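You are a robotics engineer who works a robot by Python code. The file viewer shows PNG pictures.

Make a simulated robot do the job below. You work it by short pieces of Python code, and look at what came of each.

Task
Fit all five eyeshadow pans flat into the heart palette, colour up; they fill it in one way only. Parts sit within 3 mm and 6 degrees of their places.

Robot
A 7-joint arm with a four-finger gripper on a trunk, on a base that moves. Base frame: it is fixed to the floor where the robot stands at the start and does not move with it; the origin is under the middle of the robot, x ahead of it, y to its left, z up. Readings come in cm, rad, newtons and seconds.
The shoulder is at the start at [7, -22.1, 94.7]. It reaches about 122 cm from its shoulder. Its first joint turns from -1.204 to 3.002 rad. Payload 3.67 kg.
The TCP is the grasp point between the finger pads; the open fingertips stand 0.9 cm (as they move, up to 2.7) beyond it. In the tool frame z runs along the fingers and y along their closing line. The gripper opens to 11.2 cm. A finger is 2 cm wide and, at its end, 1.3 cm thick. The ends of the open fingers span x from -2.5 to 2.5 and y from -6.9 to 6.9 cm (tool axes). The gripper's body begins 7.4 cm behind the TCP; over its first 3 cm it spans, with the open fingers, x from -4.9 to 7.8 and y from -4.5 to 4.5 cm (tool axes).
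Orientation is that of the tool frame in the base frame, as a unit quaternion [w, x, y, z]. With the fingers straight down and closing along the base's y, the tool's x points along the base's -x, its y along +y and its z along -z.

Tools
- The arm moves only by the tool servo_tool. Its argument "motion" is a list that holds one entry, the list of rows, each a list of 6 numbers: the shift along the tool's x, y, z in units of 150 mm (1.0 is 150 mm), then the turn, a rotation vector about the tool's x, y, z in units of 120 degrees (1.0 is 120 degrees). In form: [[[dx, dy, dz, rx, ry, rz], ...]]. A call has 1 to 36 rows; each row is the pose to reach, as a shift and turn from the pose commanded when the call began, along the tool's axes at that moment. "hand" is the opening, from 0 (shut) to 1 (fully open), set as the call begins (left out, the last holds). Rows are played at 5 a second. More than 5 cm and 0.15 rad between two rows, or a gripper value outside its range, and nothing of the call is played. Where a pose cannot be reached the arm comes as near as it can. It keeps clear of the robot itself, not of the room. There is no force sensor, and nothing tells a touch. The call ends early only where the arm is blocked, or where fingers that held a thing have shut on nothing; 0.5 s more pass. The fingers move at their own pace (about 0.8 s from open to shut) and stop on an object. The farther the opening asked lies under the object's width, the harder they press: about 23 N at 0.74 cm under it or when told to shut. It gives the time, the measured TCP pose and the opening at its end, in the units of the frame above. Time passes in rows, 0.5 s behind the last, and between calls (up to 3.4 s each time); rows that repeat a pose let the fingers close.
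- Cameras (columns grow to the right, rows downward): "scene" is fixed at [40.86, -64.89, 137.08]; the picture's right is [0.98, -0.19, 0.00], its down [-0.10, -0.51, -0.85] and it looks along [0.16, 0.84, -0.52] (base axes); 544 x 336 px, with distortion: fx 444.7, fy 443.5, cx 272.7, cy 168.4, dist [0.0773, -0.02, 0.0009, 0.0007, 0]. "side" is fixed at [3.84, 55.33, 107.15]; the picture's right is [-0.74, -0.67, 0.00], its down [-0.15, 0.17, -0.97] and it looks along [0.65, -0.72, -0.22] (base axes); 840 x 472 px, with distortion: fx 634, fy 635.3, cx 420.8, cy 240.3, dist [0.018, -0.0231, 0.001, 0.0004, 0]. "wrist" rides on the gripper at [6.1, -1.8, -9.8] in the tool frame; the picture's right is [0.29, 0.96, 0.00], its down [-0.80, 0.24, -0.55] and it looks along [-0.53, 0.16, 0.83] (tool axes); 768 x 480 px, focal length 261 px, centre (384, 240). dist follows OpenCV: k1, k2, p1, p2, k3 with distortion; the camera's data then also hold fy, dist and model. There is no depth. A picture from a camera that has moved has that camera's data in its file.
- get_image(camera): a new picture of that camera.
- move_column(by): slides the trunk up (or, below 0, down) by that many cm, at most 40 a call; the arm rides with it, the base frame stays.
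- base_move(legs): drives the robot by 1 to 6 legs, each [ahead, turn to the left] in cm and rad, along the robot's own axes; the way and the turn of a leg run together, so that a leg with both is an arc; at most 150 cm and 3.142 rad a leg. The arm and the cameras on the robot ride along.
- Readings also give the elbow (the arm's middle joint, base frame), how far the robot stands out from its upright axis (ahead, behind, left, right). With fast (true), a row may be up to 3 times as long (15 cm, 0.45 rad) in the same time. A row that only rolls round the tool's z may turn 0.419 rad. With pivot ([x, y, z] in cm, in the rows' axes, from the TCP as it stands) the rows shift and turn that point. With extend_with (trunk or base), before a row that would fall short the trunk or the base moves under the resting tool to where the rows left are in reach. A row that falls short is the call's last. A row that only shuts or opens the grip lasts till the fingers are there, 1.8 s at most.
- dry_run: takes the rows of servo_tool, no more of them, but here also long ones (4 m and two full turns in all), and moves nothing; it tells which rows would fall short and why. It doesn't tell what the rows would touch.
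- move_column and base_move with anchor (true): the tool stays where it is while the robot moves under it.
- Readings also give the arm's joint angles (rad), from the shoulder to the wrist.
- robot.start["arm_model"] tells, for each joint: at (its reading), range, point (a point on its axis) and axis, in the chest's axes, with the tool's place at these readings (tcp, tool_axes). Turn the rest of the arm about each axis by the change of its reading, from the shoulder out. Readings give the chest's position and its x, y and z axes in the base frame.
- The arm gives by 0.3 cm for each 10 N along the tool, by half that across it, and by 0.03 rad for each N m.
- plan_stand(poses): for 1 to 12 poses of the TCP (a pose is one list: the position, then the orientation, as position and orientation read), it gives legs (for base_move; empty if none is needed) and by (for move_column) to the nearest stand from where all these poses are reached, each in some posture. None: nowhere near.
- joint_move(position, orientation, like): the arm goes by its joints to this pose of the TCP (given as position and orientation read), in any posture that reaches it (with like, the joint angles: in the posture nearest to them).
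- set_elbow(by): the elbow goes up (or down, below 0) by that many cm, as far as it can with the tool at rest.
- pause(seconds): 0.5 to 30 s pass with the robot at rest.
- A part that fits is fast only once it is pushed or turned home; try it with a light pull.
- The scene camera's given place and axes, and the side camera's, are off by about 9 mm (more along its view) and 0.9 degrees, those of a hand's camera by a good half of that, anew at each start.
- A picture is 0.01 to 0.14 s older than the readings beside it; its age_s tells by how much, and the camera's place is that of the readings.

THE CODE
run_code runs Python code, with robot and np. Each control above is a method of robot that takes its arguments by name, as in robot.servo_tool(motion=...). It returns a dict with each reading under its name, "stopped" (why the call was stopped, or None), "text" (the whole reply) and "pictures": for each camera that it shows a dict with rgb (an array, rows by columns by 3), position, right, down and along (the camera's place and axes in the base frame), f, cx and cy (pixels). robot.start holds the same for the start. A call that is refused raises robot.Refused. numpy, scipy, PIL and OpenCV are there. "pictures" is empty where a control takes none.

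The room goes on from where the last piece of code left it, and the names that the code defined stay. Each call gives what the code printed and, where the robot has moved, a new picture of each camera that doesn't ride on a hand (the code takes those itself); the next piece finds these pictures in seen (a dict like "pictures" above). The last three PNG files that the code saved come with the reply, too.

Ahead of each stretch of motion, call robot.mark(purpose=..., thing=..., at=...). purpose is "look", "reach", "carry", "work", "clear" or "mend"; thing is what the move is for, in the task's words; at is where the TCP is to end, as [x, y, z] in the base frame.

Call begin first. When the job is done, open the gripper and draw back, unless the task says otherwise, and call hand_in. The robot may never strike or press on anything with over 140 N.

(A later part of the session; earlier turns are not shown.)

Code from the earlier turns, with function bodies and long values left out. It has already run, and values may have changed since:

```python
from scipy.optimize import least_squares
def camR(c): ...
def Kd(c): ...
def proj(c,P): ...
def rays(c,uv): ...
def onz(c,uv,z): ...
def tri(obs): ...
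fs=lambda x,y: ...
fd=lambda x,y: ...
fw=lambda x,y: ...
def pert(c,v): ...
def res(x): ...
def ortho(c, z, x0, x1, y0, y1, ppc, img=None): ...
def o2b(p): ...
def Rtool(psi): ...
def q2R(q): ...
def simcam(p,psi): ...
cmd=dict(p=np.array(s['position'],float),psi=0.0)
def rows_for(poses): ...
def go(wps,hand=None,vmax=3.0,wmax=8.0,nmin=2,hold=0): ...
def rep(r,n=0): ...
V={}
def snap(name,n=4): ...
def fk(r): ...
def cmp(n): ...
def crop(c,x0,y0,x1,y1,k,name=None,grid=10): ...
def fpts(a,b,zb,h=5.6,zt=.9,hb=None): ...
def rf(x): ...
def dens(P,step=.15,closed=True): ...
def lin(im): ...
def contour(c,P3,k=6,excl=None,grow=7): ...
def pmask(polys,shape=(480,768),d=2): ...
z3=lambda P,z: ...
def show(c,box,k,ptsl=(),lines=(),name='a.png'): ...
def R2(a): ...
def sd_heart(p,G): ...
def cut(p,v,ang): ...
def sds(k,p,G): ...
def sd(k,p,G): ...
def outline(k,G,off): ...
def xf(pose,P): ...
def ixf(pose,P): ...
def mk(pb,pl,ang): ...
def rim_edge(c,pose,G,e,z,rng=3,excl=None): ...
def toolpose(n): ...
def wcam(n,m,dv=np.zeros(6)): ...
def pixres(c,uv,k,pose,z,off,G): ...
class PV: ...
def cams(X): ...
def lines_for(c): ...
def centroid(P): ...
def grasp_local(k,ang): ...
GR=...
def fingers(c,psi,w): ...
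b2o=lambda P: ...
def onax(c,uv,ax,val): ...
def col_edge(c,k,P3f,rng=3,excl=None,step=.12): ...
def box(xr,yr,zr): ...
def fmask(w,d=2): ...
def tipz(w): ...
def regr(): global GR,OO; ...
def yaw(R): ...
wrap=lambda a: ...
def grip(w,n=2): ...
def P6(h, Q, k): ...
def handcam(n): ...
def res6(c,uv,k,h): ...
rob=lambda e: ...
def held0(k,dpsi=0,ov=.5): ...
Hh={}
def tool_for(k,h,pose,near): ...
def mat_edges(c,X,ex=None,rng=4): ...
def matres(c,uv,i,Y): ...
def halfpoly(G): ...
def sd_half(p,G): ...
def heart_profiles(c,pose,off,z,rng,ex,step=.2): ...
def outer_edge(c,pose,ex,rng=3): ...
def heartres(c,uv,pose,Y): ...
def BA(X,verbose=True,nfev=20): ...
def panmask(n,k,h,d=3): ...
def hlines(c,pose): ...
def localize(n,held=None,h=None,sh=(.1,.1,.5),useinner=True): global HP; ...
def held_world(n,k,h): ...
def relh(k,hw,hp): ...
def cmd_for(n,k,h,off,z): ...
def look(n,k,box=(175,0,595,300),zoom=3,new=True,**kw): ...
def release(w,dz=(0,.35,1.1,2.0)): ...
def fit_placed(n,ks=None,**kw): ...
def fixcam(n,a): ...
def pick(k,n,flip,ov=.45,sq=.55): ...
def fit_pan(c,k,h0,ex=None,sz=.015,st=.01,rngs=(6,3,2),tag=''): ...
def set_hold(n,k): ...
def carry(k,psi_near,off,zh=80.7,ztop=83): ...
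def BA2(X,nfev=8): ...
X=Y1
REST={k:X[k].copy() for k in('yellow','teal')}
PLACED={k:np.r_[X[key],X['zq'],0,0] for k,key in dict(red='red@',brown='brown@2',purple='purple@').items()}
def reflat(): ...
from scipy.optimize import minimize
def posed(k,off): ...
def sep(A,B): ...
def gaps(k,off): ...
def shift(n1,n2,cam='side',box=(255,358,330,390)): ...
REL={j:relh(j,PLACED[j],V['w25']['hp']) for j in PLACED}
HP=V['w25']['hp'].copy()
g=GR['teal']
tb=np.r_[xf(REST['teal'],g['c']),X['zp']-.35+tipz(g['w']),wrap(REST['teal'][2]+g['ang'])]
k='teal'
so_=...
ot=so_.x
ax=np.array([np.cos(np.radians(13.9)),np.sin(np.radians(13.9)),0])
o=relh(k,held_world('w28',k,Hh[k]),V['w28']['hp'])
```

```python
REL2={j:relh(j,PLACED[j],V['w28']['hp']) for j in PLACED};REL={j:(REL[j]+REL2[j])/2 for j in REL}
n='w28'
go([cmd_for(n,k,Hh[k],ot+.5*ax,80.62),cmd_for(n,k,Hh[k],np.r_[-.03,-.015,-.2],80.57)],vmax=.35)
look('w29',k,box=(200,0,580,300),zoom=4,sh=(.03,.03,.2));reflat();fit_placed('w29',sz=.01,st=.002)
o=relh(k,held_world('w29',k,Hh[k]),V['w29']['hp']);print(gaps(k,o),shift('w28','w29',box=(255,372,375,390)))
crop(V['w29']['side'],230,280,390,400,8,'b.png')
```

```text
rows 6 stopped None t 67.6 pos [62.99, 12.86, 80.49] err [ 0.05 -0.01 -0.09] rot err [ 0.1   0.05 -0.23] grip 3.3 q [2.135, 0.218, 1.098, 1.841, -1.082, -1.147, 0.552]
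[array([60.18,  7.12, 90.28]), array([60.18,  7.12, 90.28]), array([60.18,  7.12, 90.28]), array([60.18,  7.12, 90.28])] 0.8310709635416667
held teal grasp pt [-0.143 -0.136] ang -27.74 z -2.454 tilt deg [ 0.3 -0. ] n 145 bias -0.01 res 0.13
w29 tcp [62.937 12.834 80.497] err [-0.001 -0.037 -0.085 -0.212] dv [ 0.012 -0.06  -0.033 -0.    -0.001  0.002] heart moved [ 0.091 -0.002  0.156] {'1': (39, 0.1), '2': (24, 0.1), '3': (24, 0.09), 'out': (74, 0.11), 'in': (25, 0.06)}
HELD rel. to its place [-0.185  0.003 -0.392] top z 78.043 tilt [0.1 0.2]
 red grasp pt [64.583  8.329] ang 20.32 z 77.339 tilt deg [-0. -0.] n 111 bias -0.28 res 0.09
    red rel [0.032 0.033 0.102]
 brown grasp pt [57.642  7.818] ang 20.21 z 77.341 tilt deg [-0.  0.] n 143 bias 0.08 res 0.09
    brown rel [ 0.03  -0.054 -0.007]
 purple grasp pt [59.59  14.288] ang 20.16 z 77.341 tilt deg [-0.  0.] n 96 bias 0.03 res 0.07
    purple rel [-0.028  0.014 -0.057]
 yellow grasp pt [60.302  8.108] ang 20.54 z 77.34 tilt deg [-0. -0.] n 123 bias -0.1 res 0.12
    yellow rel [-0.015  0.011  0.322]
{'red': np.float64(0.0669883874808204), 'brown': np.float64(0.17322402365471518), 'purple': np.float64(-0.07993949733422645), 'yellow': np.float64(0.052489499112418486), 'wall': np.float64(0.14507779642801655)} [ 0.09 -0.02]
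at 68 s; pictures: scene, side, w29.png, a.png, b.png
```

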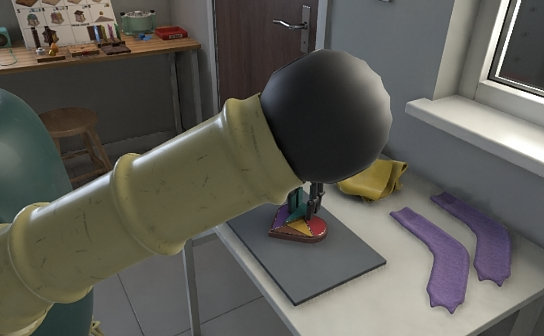

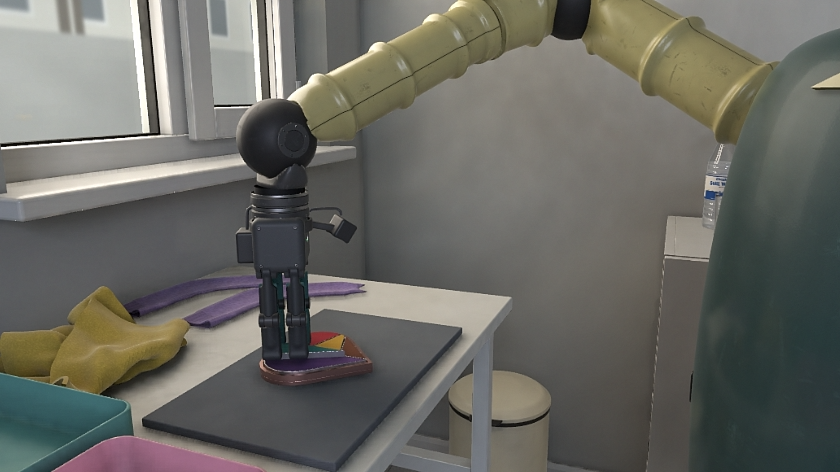

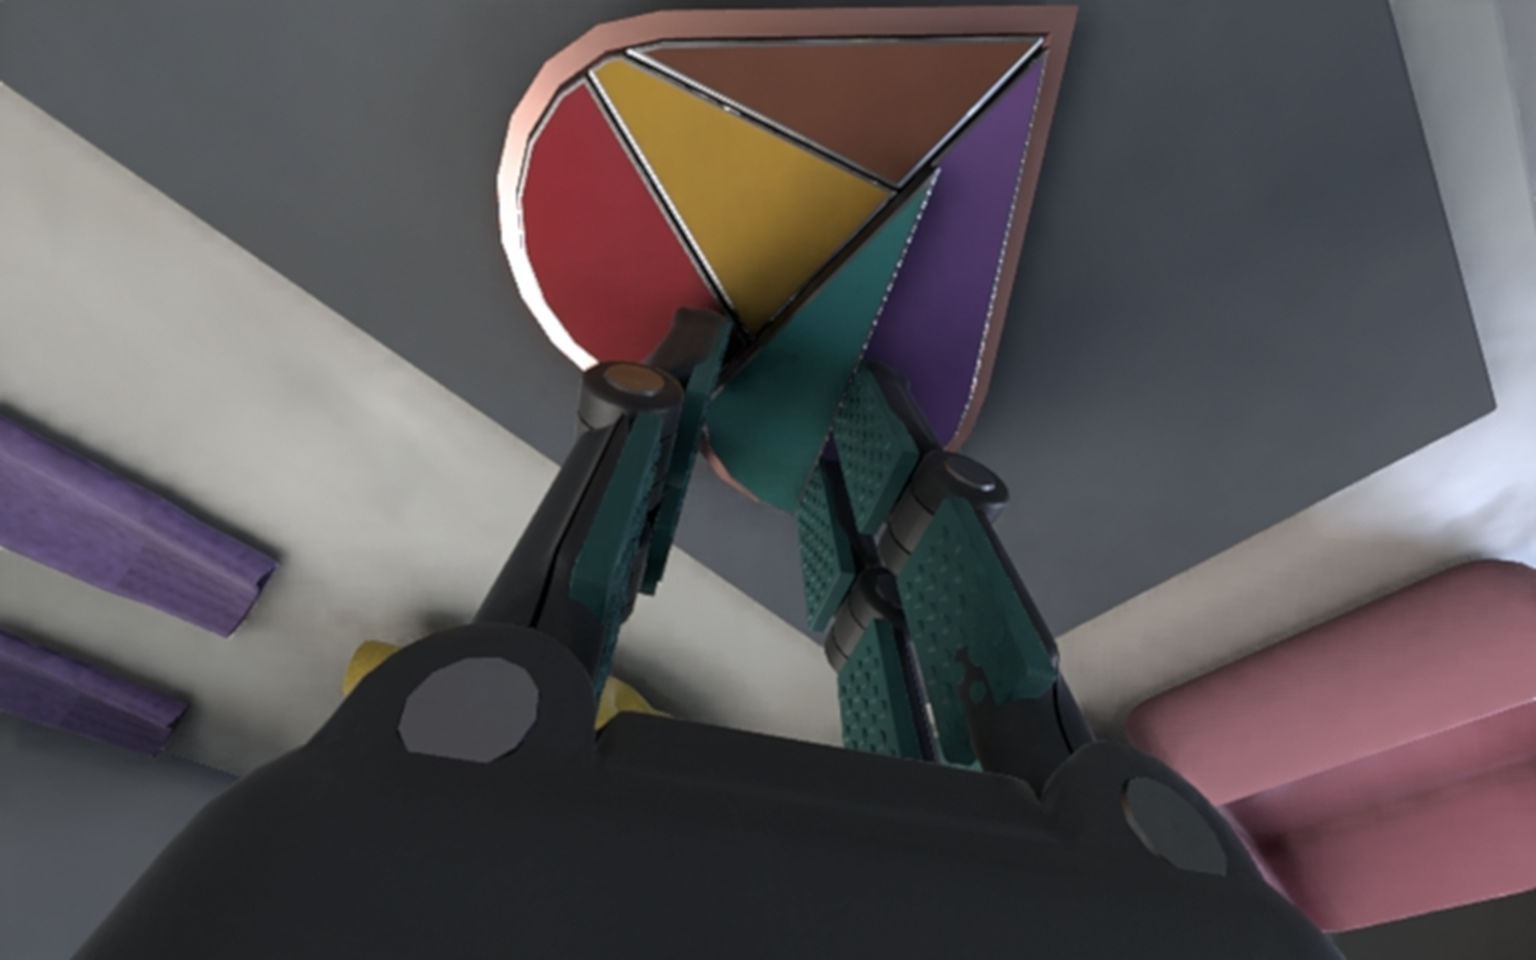

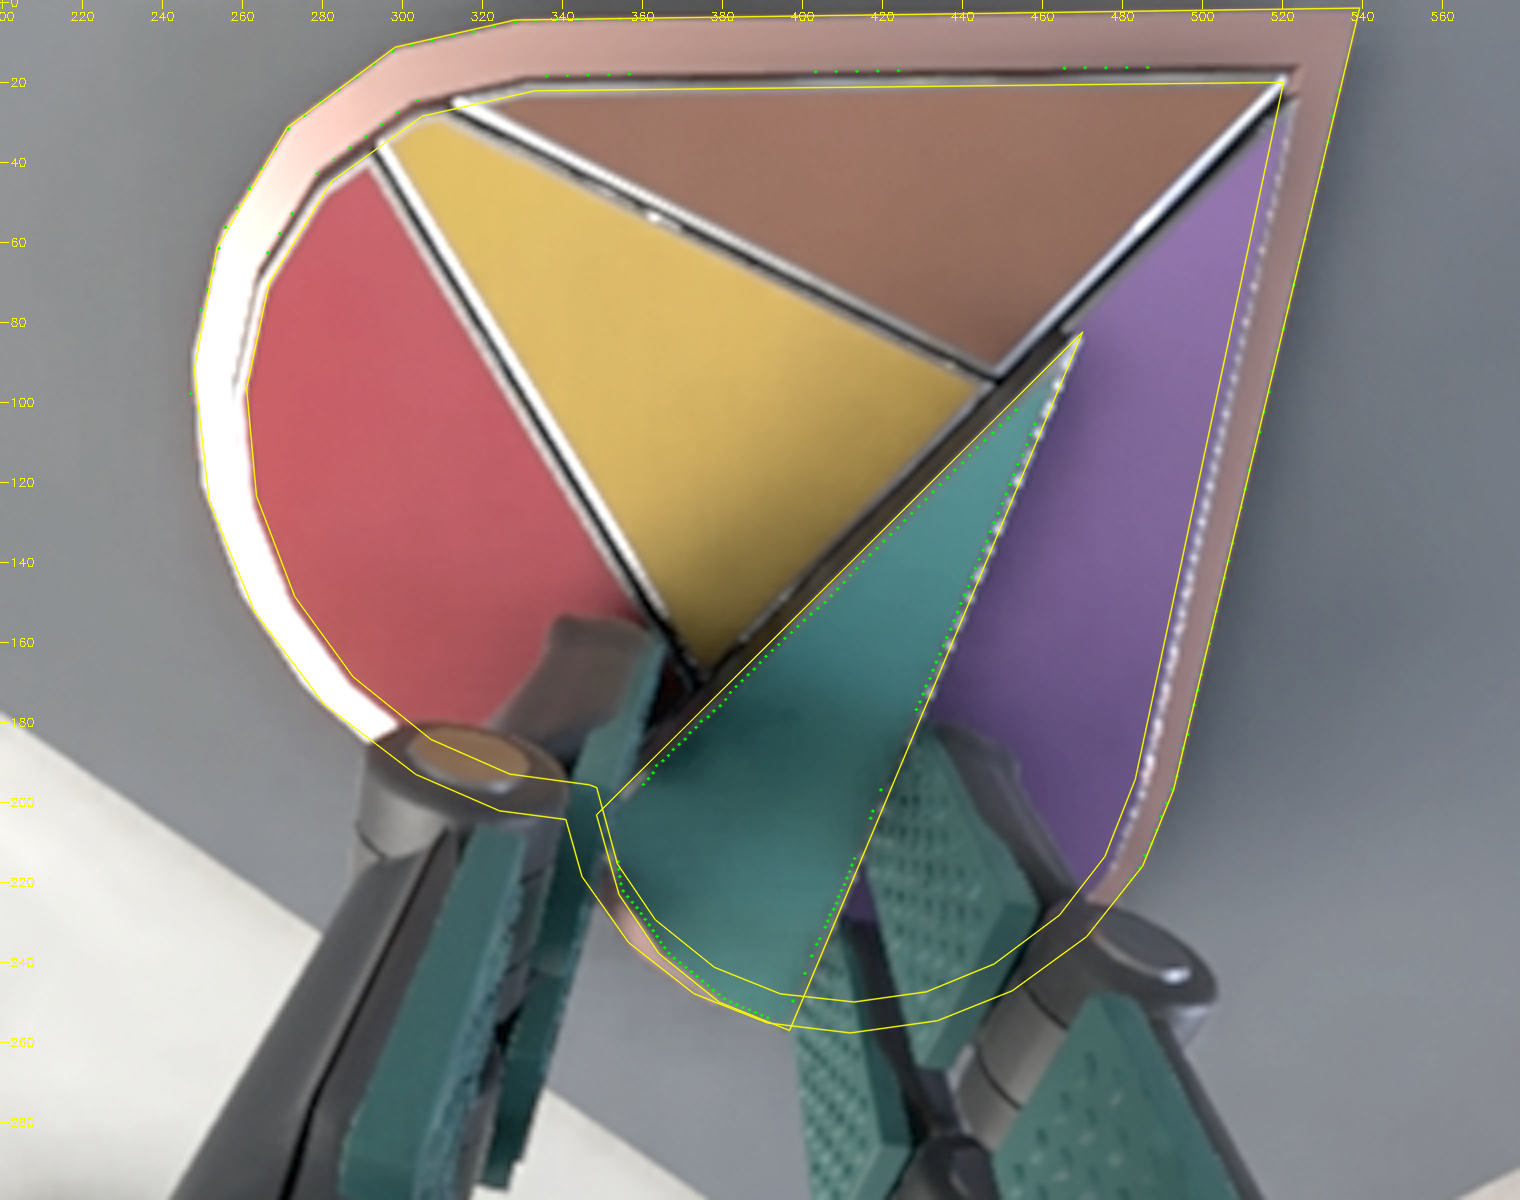

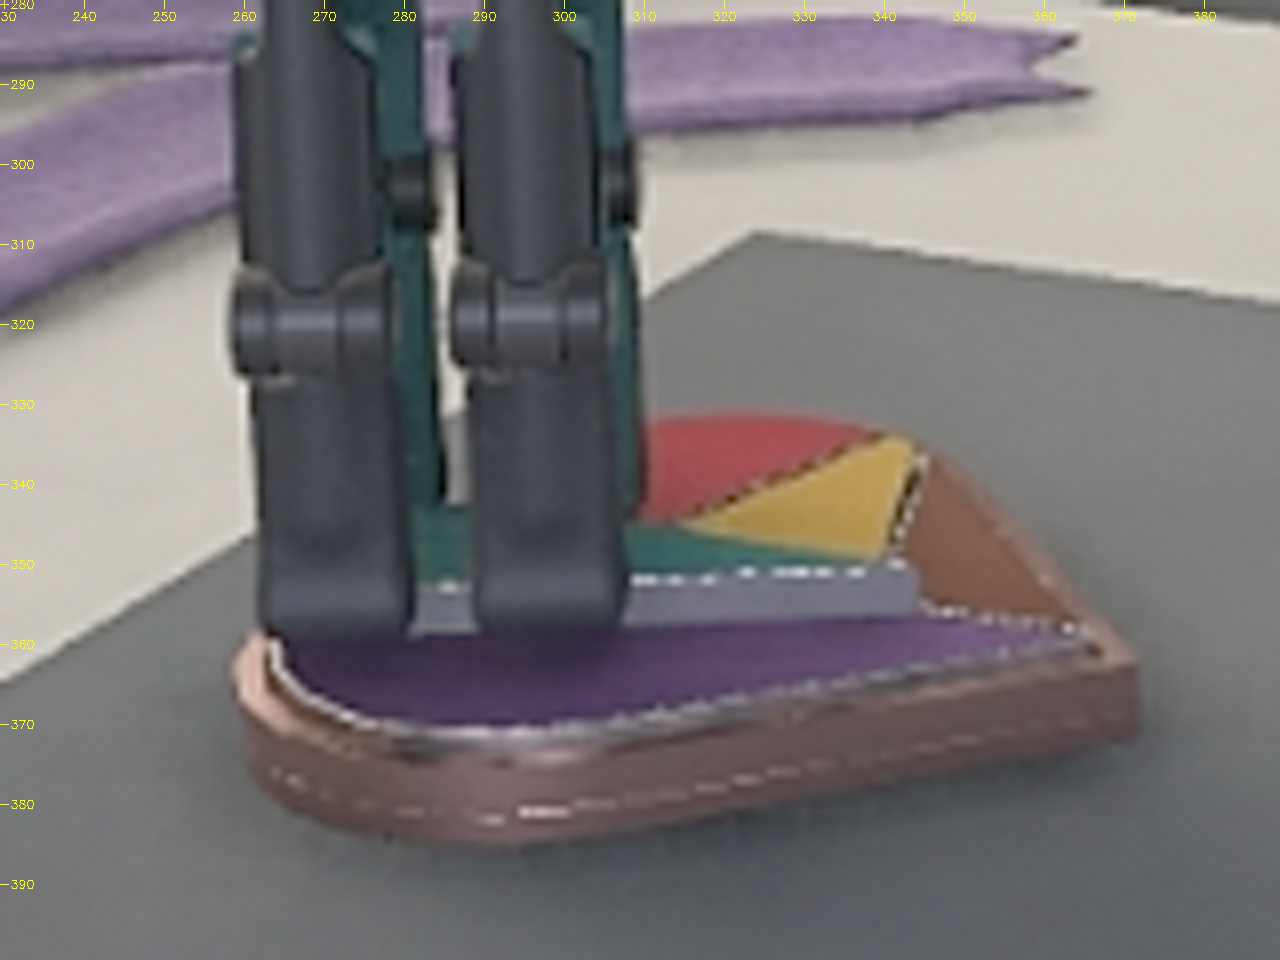

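```python
REL['purple']=relh('purple',PLACED['purple'],V['w29']['hp'])
n='w29'
go([cmd_for(n,k,Hh[k],np.r_[-.08,0,-.2],80.08)],vmax=.3)
look('w30',k,box=(200,0,580,300),zoom=4,sh=(.03,.03,.2));reflat();fit_placed('w30',sz=.01,st=.002)
o=relh(k,held_world('w30',k,Hh[k]),V['w30']['hp']);print(gaps(k,o))
crop(V['w30']['side'],230,280,390,400,8,'b.png')
```

```text
rows 4 stopped None t 68.6 pos [62.93, 12.8, 80.28] err [-0.11 -0.11  0.12] rot err [0.   0.   0.04] grip 3.3 q [2.131, 0.216, 1.094, 1.84, -1.086, -1.145, 0.543]
[array([60.23,  7.21, 89.95]), array([60.23,  7.21, 89.95]), array([60.23,  7.21, 89.95]), array([60.23,  7.21, 89.95])] 12.402240668402778
held teal grasp pt [-0.146 -0.132] ang -27.73 z -2.454 tilt deg [ 0.3 -0. ] n 143 bias 0.02 res 0.13
w30 tcp [62.968 12.87  80.205] err [-0.067 -0.04   0.04   0.072] dv [ 0.037 -0.13   0.008 -0.001  0.     0.001] heart moved [0.082 0.004 0.21 ] {'1': (38, 0.08), '2': (24, 0.11), '3': (25, 0.1), 'out': (66, 0.16), 'in': (4, 0.05)}
HELD rel. to its place [-0.14  -0.004  0.034] top z 77.752 tilt [0.1 0.2]
 red grasp pt [64.569  8.345] ang 20.38 z 77.339 tilt deg [-0. -0.] n 110 bias -0.28 res 0.07
    red rel [0.029 0.034 0.112]
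 brown grasp pt [57.633  7.83 ] ang 20.19 z 77.342 tilt deg [-0. -0.] n 139 bias 0.09 res 0.06
    brown rel [ 0.03  -0.052 -0.077]
 purple grasp pt [59.587 14.299] ang 20.18 z 77.341 tilt deg [-0.  0.] n 96 bias 0.02 res 0.09
    purple rel [-0.017  0.011 -0.089]
 yellow grasp pt [60.286  8.131] ang 20.6 z 77.341 tilt deg [ 0. -0.] n 107 bias -0.03 res 0.15
    yellow rel [-0.017  0.024  0.33 ]
{'red': np.float64(0.07494458305488179), 'brown': np.float64(0.12926874118549048), 'purple': np.float64(0.05419037517868319), 'yellow': np.float64(0.04595328046539602), 'wall': np.float64(0.11115728111327437)}
at 69 s; pictures: scene, side, w30.png, a.png, b.png
```

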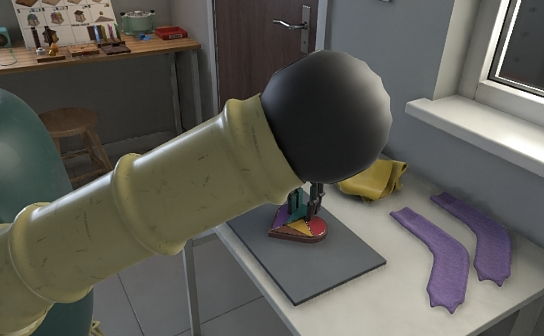

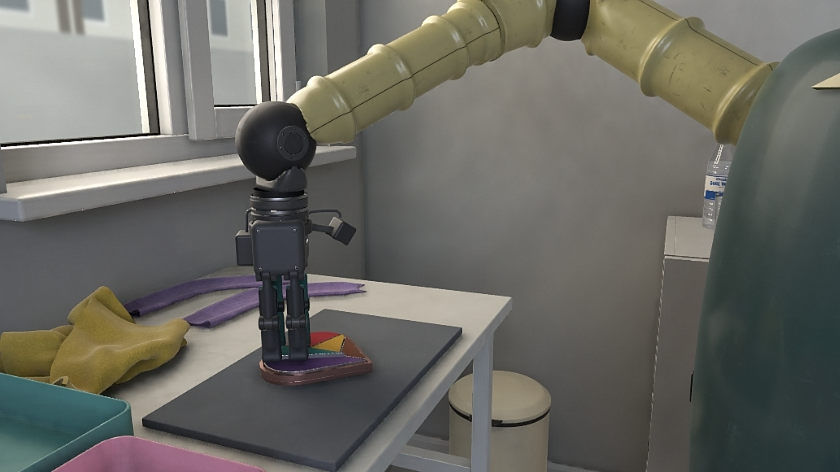

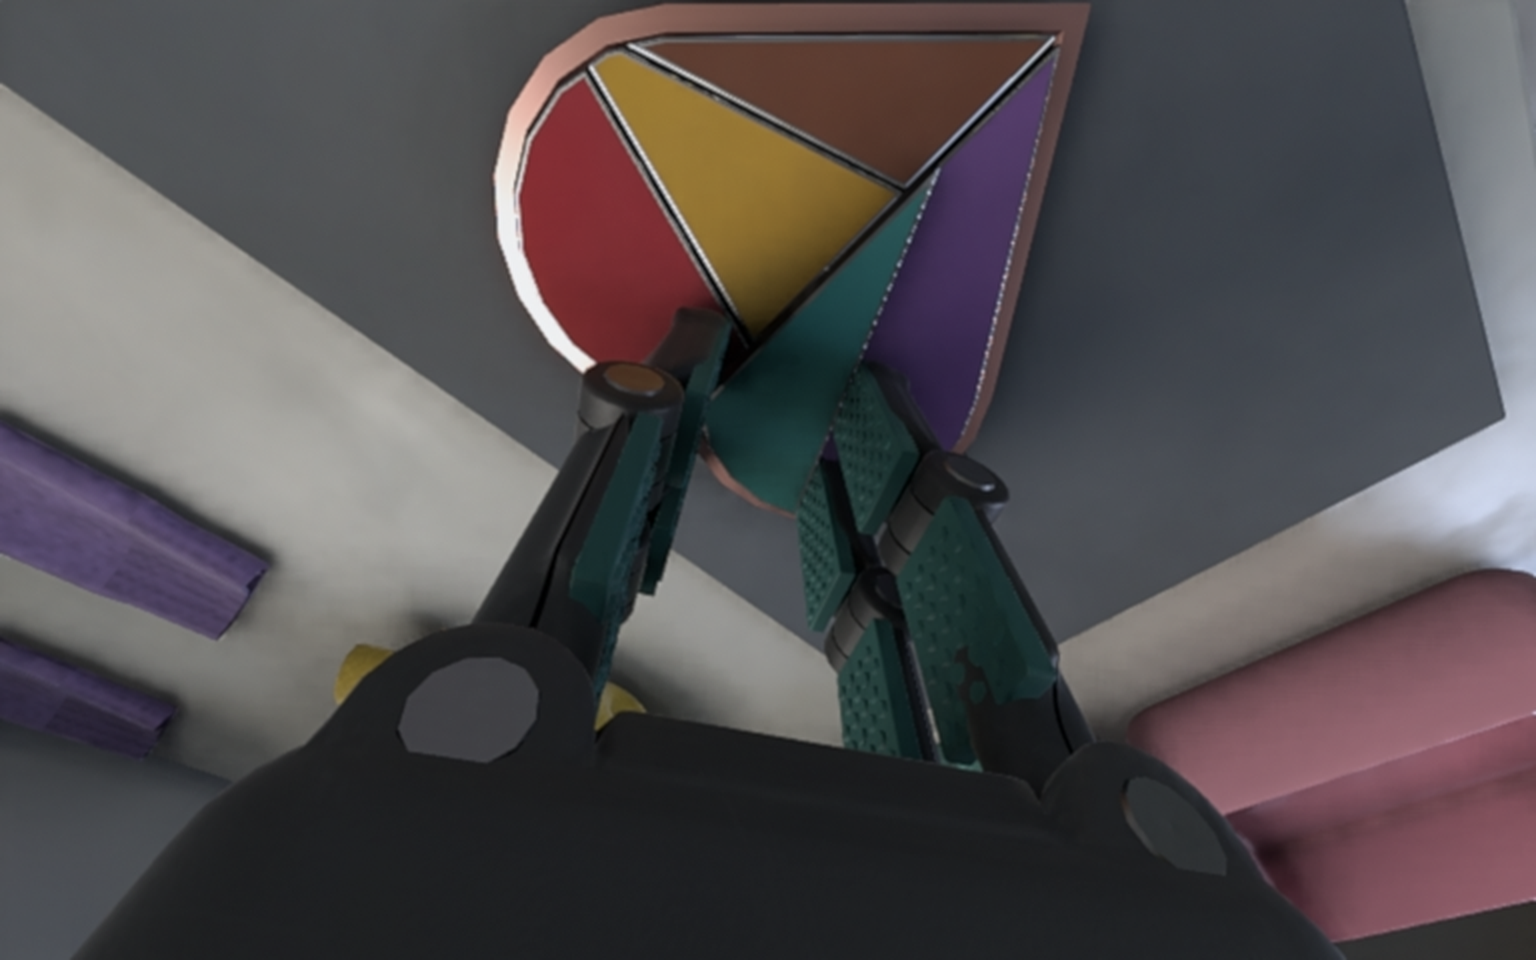

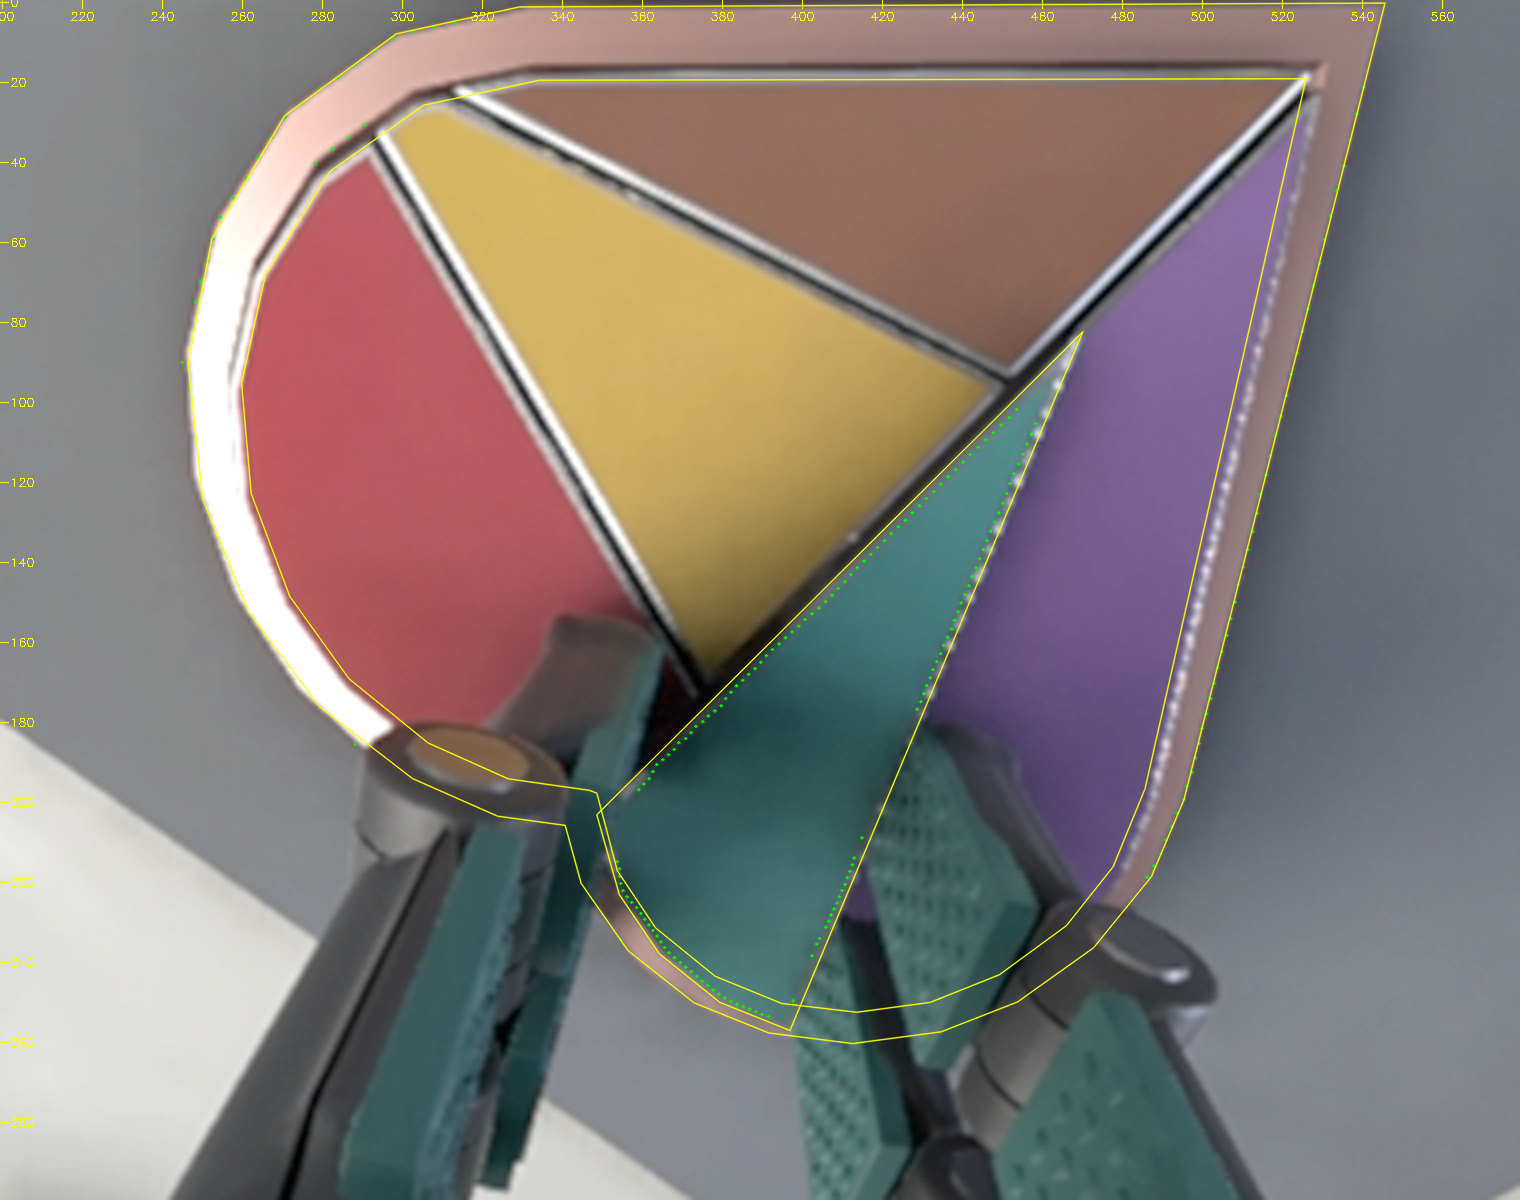

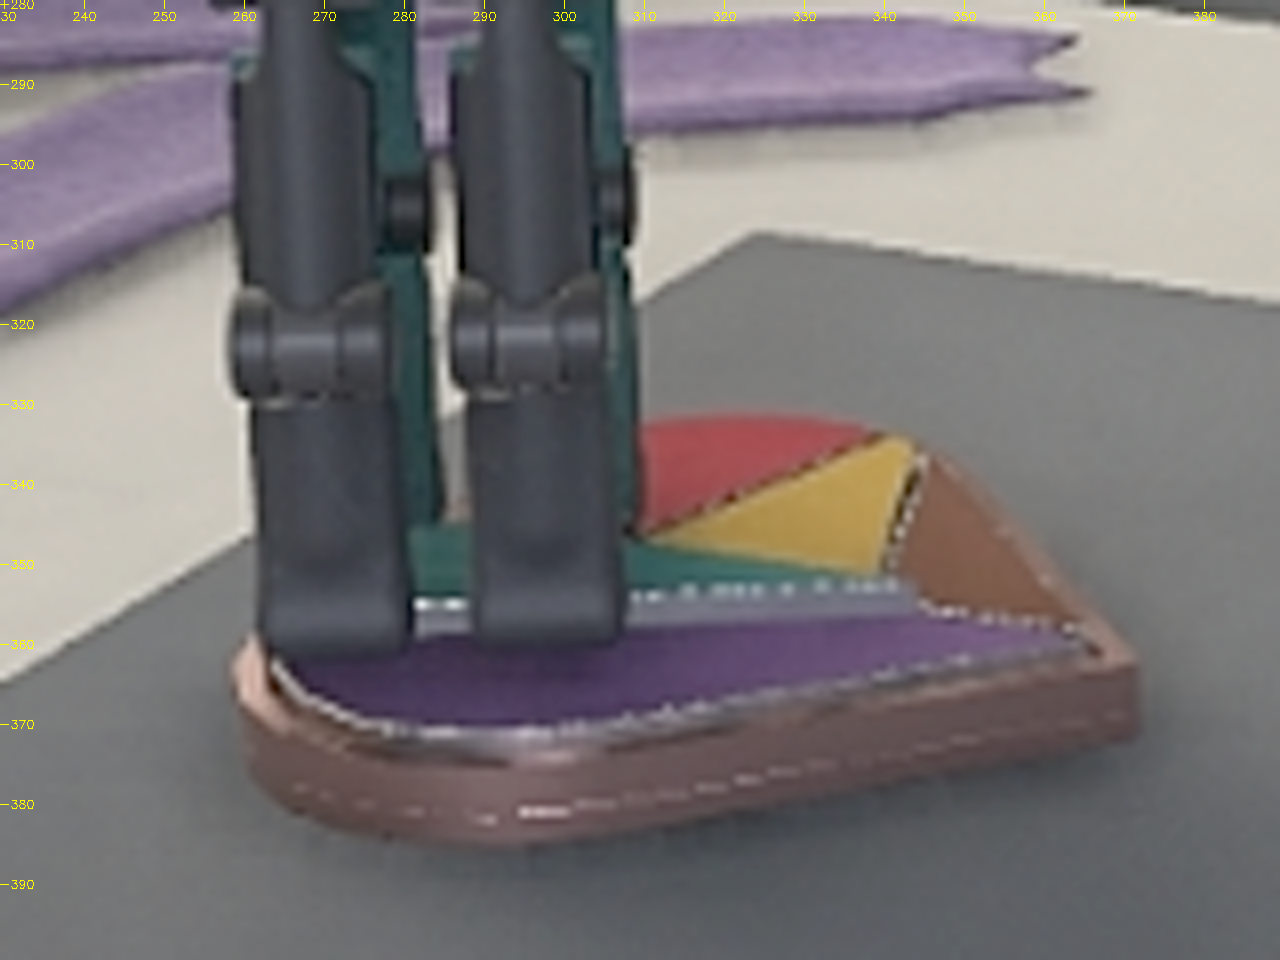

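```python
robot.mark(purpose='clear',thing='teal eyeshadow pan',at=[float(a) for a in cmd['p']+[0,0,3]])
release(4.6,dz=(0,.4,1.3,2.3,3.0))
PLACED['teal']=np.r_[xf(HP,[-.12,0]),HP[2],X['zq'],0,0]
reflat();look('w31',None,box=(230,0,560,280),zoom=4,sh=(.03,.03,.2));fit_placed('w31',sz=.2,st=.03)
crop(V['w31']['side'],240,300,390,400,9,'b.png')
```

```text
rows 5 stopped None t 70.3 pos [63.14, 12.8, 83.24] err [ 0.1  -0.11  0.08] rot err [0.   0.   0.04] grip 4.62 q [2.154, 0.23, 1.127, 1.829, -1.058, -1.187, 0.529]
[array([60.33,  7.2 , 92.96]), array([60.33,  7.2 , 92.96]), array([60.33,  7.2 , 92.96]), array([60.33,  7.2 , 92.96])] 8.726930519386574
w31 tcp [62.995 12.817 83.204] err [-0.041 -0.092  0.039  0.067] dv [-0.043 -0.167 -0.002 -0.     0.001  0.003] heart moved [0.094 0.023 0.116] {'1': (43, 0.09), '2': (23, 0.09), '3': (26, 0.08), 'out': (123, 0.13), 'in': (11, 0.23)}
 red grasp pt [64.601  8.346] ang 20.24 z 77.218 tilt deg [-0.8 -0.2] n 130 bias -0.06 res 0.04
    red rel [0.046 0.026 0.063]
 brown grasp pt [57.64   7.839] ang 20.19 z 77.305 tilt deg [-0.2  0.3] n 143 bias -0.01 res 0.07
    brown rel [ 0.025 -0.055  0.02 ]
 purple grasp pt [59.586 14.311] ang 20.28 z 77.355 tilt deg [ 0.4 -0.5] n 188 bias -0.04 res 0.06
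    purple rel [-0.036  0.016  0.11 ]
 yellow grasp pt [60.292  8.138] ang 20.53 z 77.309 tilt deg [ 0.  -1.1] n 146 bias -0.03 res 0.07
    yellow rel [-0.024  0.024  0.353]
 teal grasp pt [63.022 12.731] ang 20.72 z 77.394 tilt deg [ 1. -0.] n 178 bias -0.01 res 0.1
    teal rel [-0.084  0.023  0.543]
at 70 s; pictures: scene, side, w31.png, a.png, b.png
```

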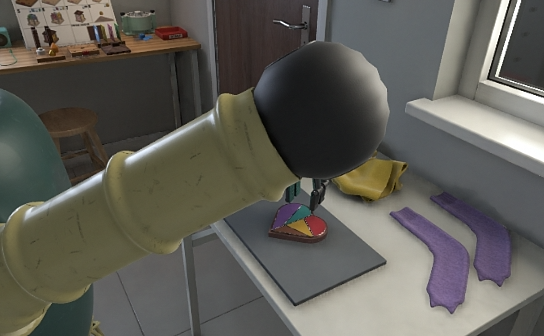

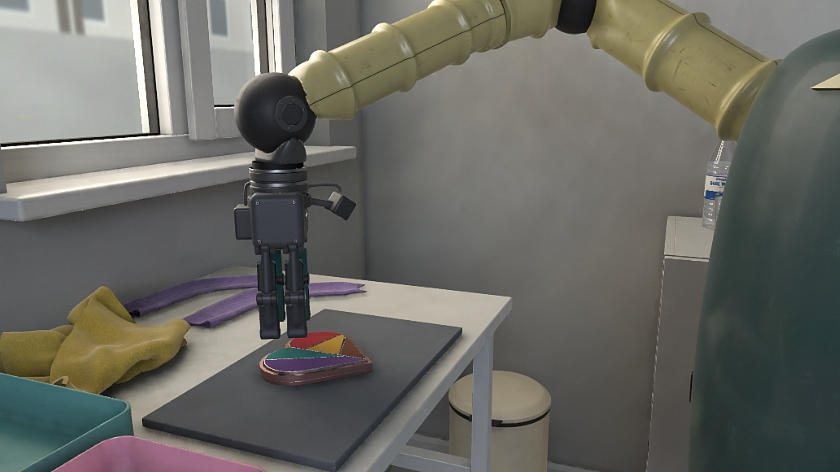

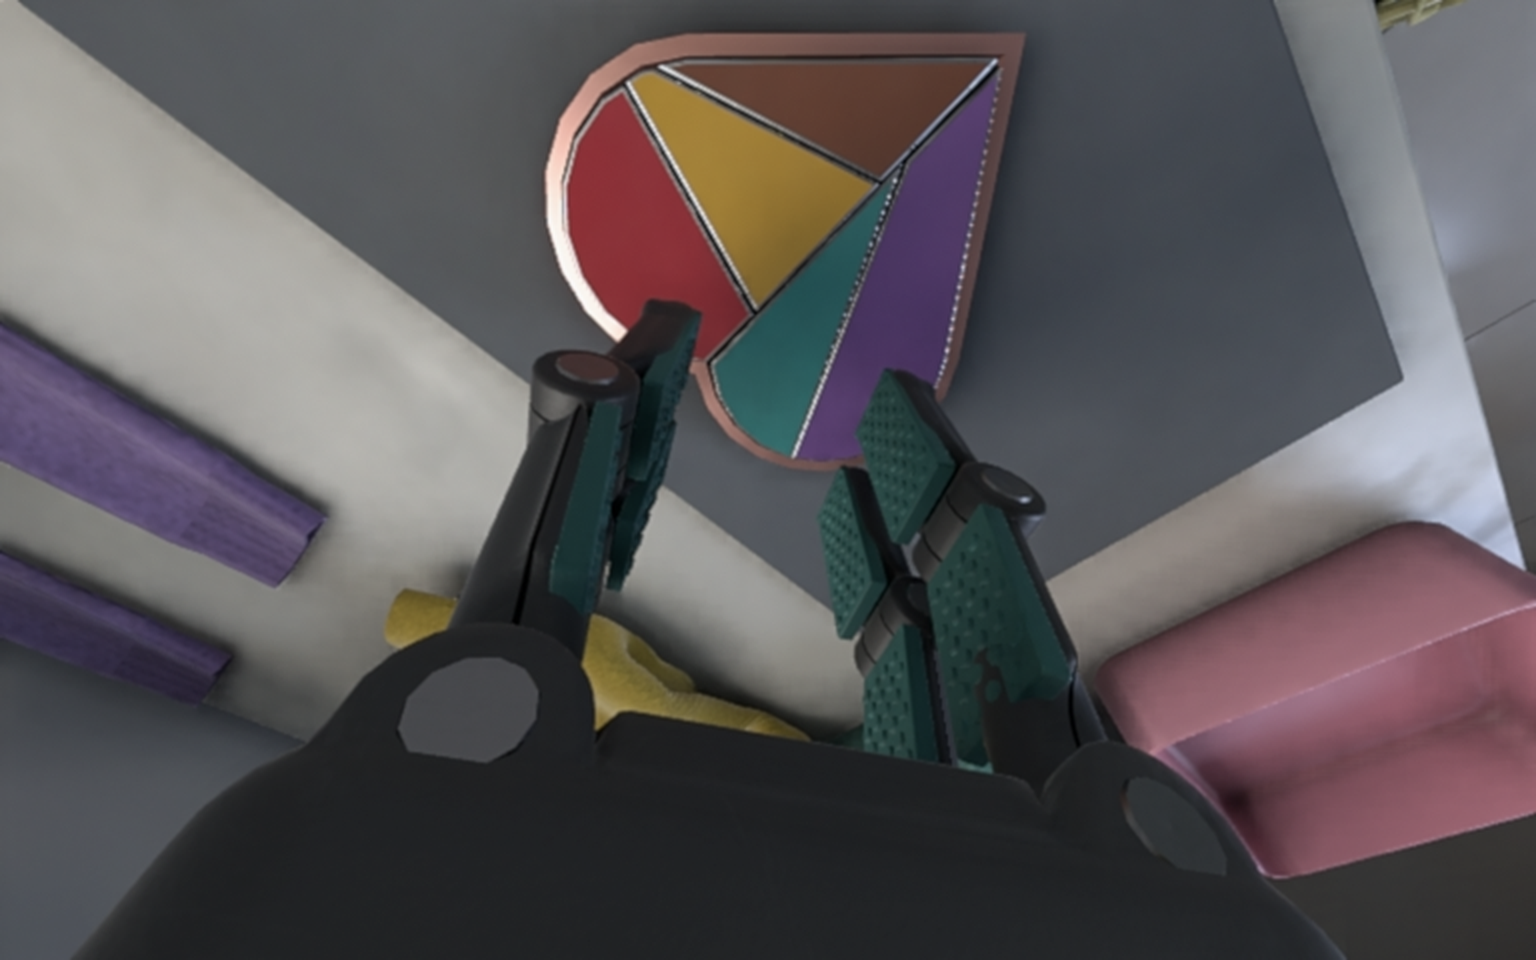

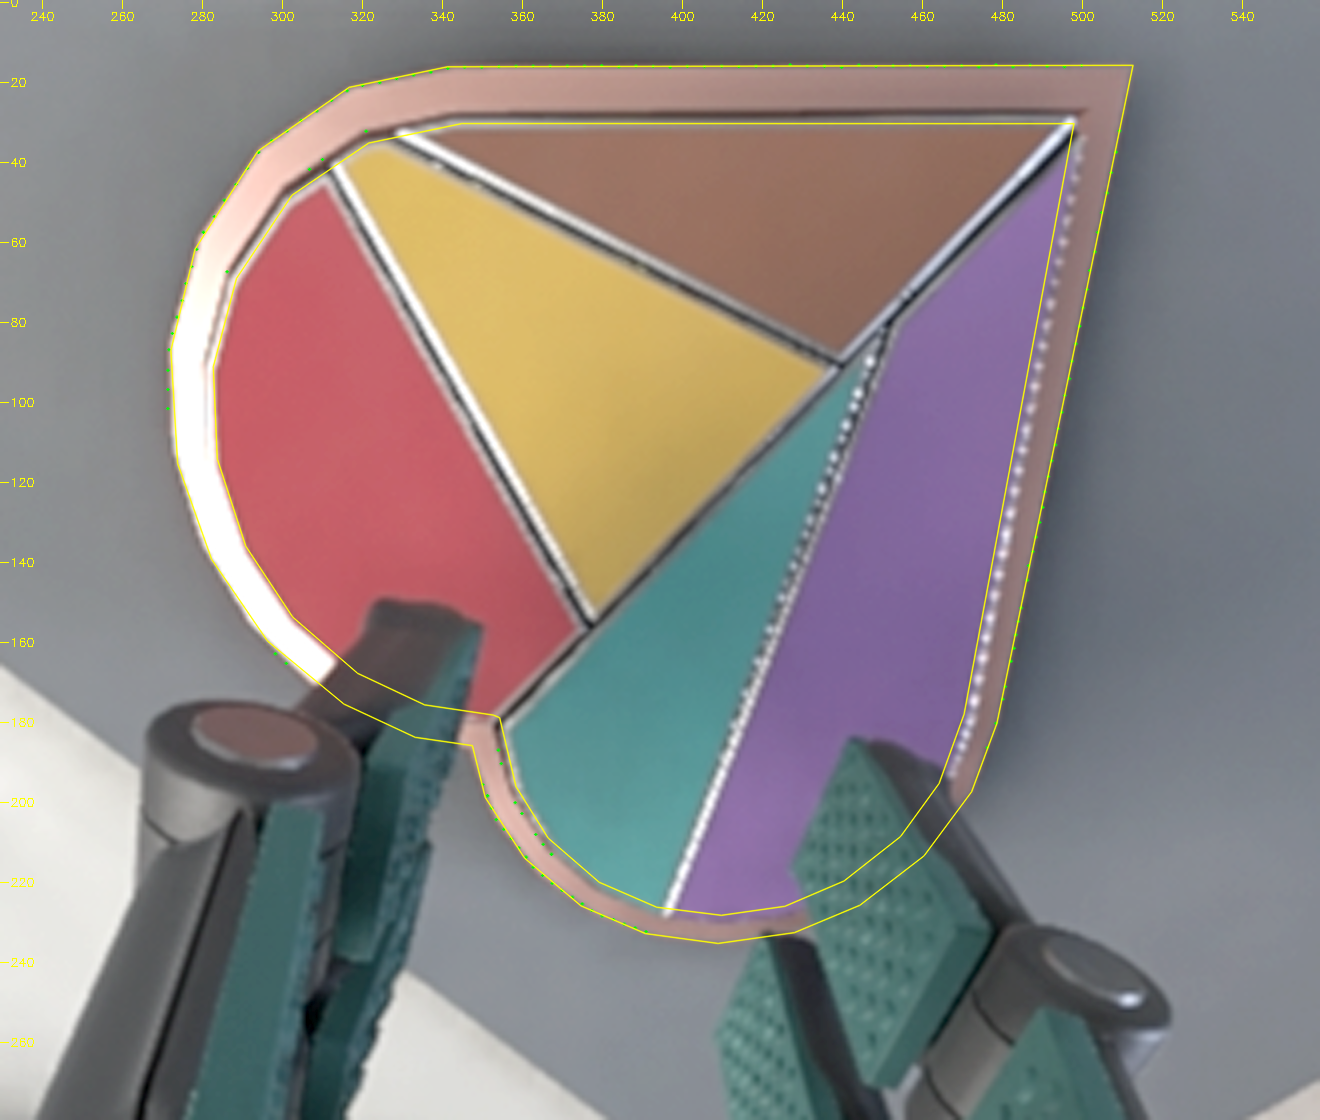

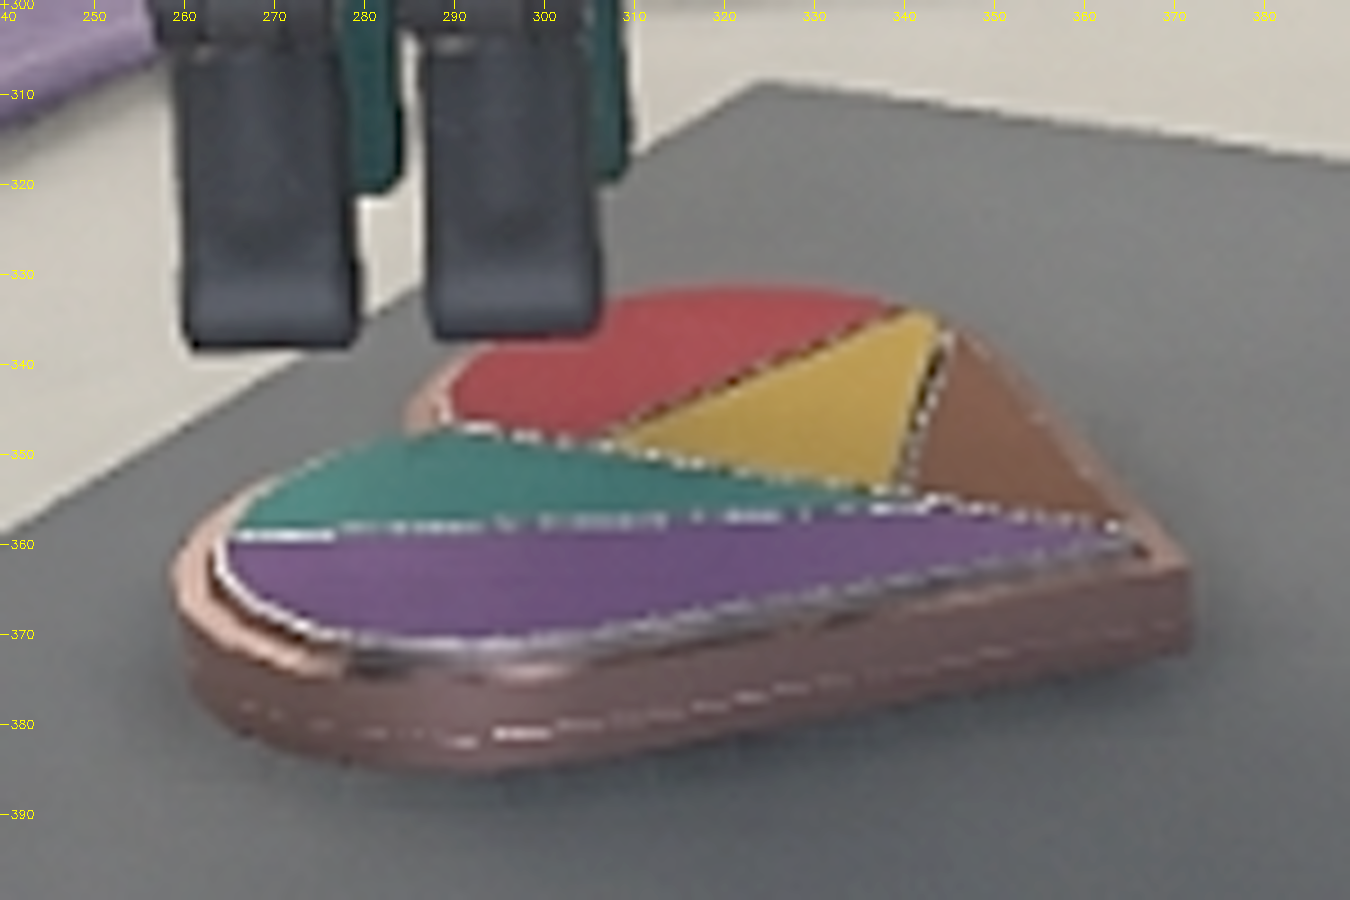

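```python
robot.mark(purpose='clear',thing='heart palette',at=[61.,11.,97.])
go([(61,11,97,cmd['psi'])],hand=1.0,vmax=3)
reflat();fit_placed('w31',sz=.01,st=.002)
snap('w32')
c=fixcam('w32','side')
for j in PLACED:
    h=PLACED[j].copy();uv=col_edge(c,j,lambda Q:P6(h,Q,j),rng=2)
    q=least_squares(lambda q:rob(res6(c,uv,j,np.r_[h[:3],q[:3]])-q[3]),[h[3],0,0,0]).x
    print(j,'top z from the side camera',q[0].round(2),'tilt',np.degrees(q[1:3]).round(1),len(uv))
crop(V['w32']['side'],240,310,390,400,9,'b.png');crop(V['w32']['c'],270,30,500,220,5,'a.png')
```

```text
rows 7 stopped None t 72.2 pos [61.29, 11.04, 97.0] err [0.29 0.04 0.  ] rot err [0.   0.   0.09] grip 11.17 q [2.286, 0.295, 1.229, 1.798, -0.916, -1.356, 0.469]
 red grasp pt [64.568  8.341] ang 20.25 z 77.338 tilt deg [-0. -0.] n 130 bias -0.37 res 0.07
    red rel [0.013 0.033 0.076]
 brown grasp pt [57.644  7.839] ang 20.22 z 77.341 tilt deg [-0.  0.] n 143 bias -0.07 res 0.07
    brown rel [ 0.029 -0.056  0.044]
 purple grasp pt [59.585 14.319] ang 20.27 z 77.342 tilt deg [ 0. -0.] n 188 bias -0.04 res 0.08
    purple rel [-0.034  0.024  0.096]
 yellow grasp pt [60.293  8.13 ] ang 20.58 z 77.341 tilt deg [-0. -0.] n 146 bias -0.1 res 0.08
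    yellow rel [-0.025  0.017  0.404]
 teal grasp pt [63.039 12.754] ang 20.86 z 77.342 tilt deg [0. 0.] n 178 bias 0.06 res 0.11
    teal rel [-0.059  0.036  0.69 ]
[array([ 58.45,   5.19, 106.68]), array([ 58.45,   5.19, 106.68]), array([ 58.45,   5.19, 106.68]), array([ 58.45,   5.19, 106.68])] 2.3118453414351854
red top z from the side camera 77.37 tilt [-0.4  0.1] 88
brown top z from the side camera 77.47 tilt [-0.2  1.3] 29
purple top z from the side camera 77.36 tilt [ 0.2 -0.1] 189
yellow top z from the side camera 77.35 tilt [-0.2 -0.7] 81
teal top z from the side camera 77.34 tilt [-0.3  0.6] 130
at 72 s; pictures: scene, side, w32.png, b.png, a.png
```

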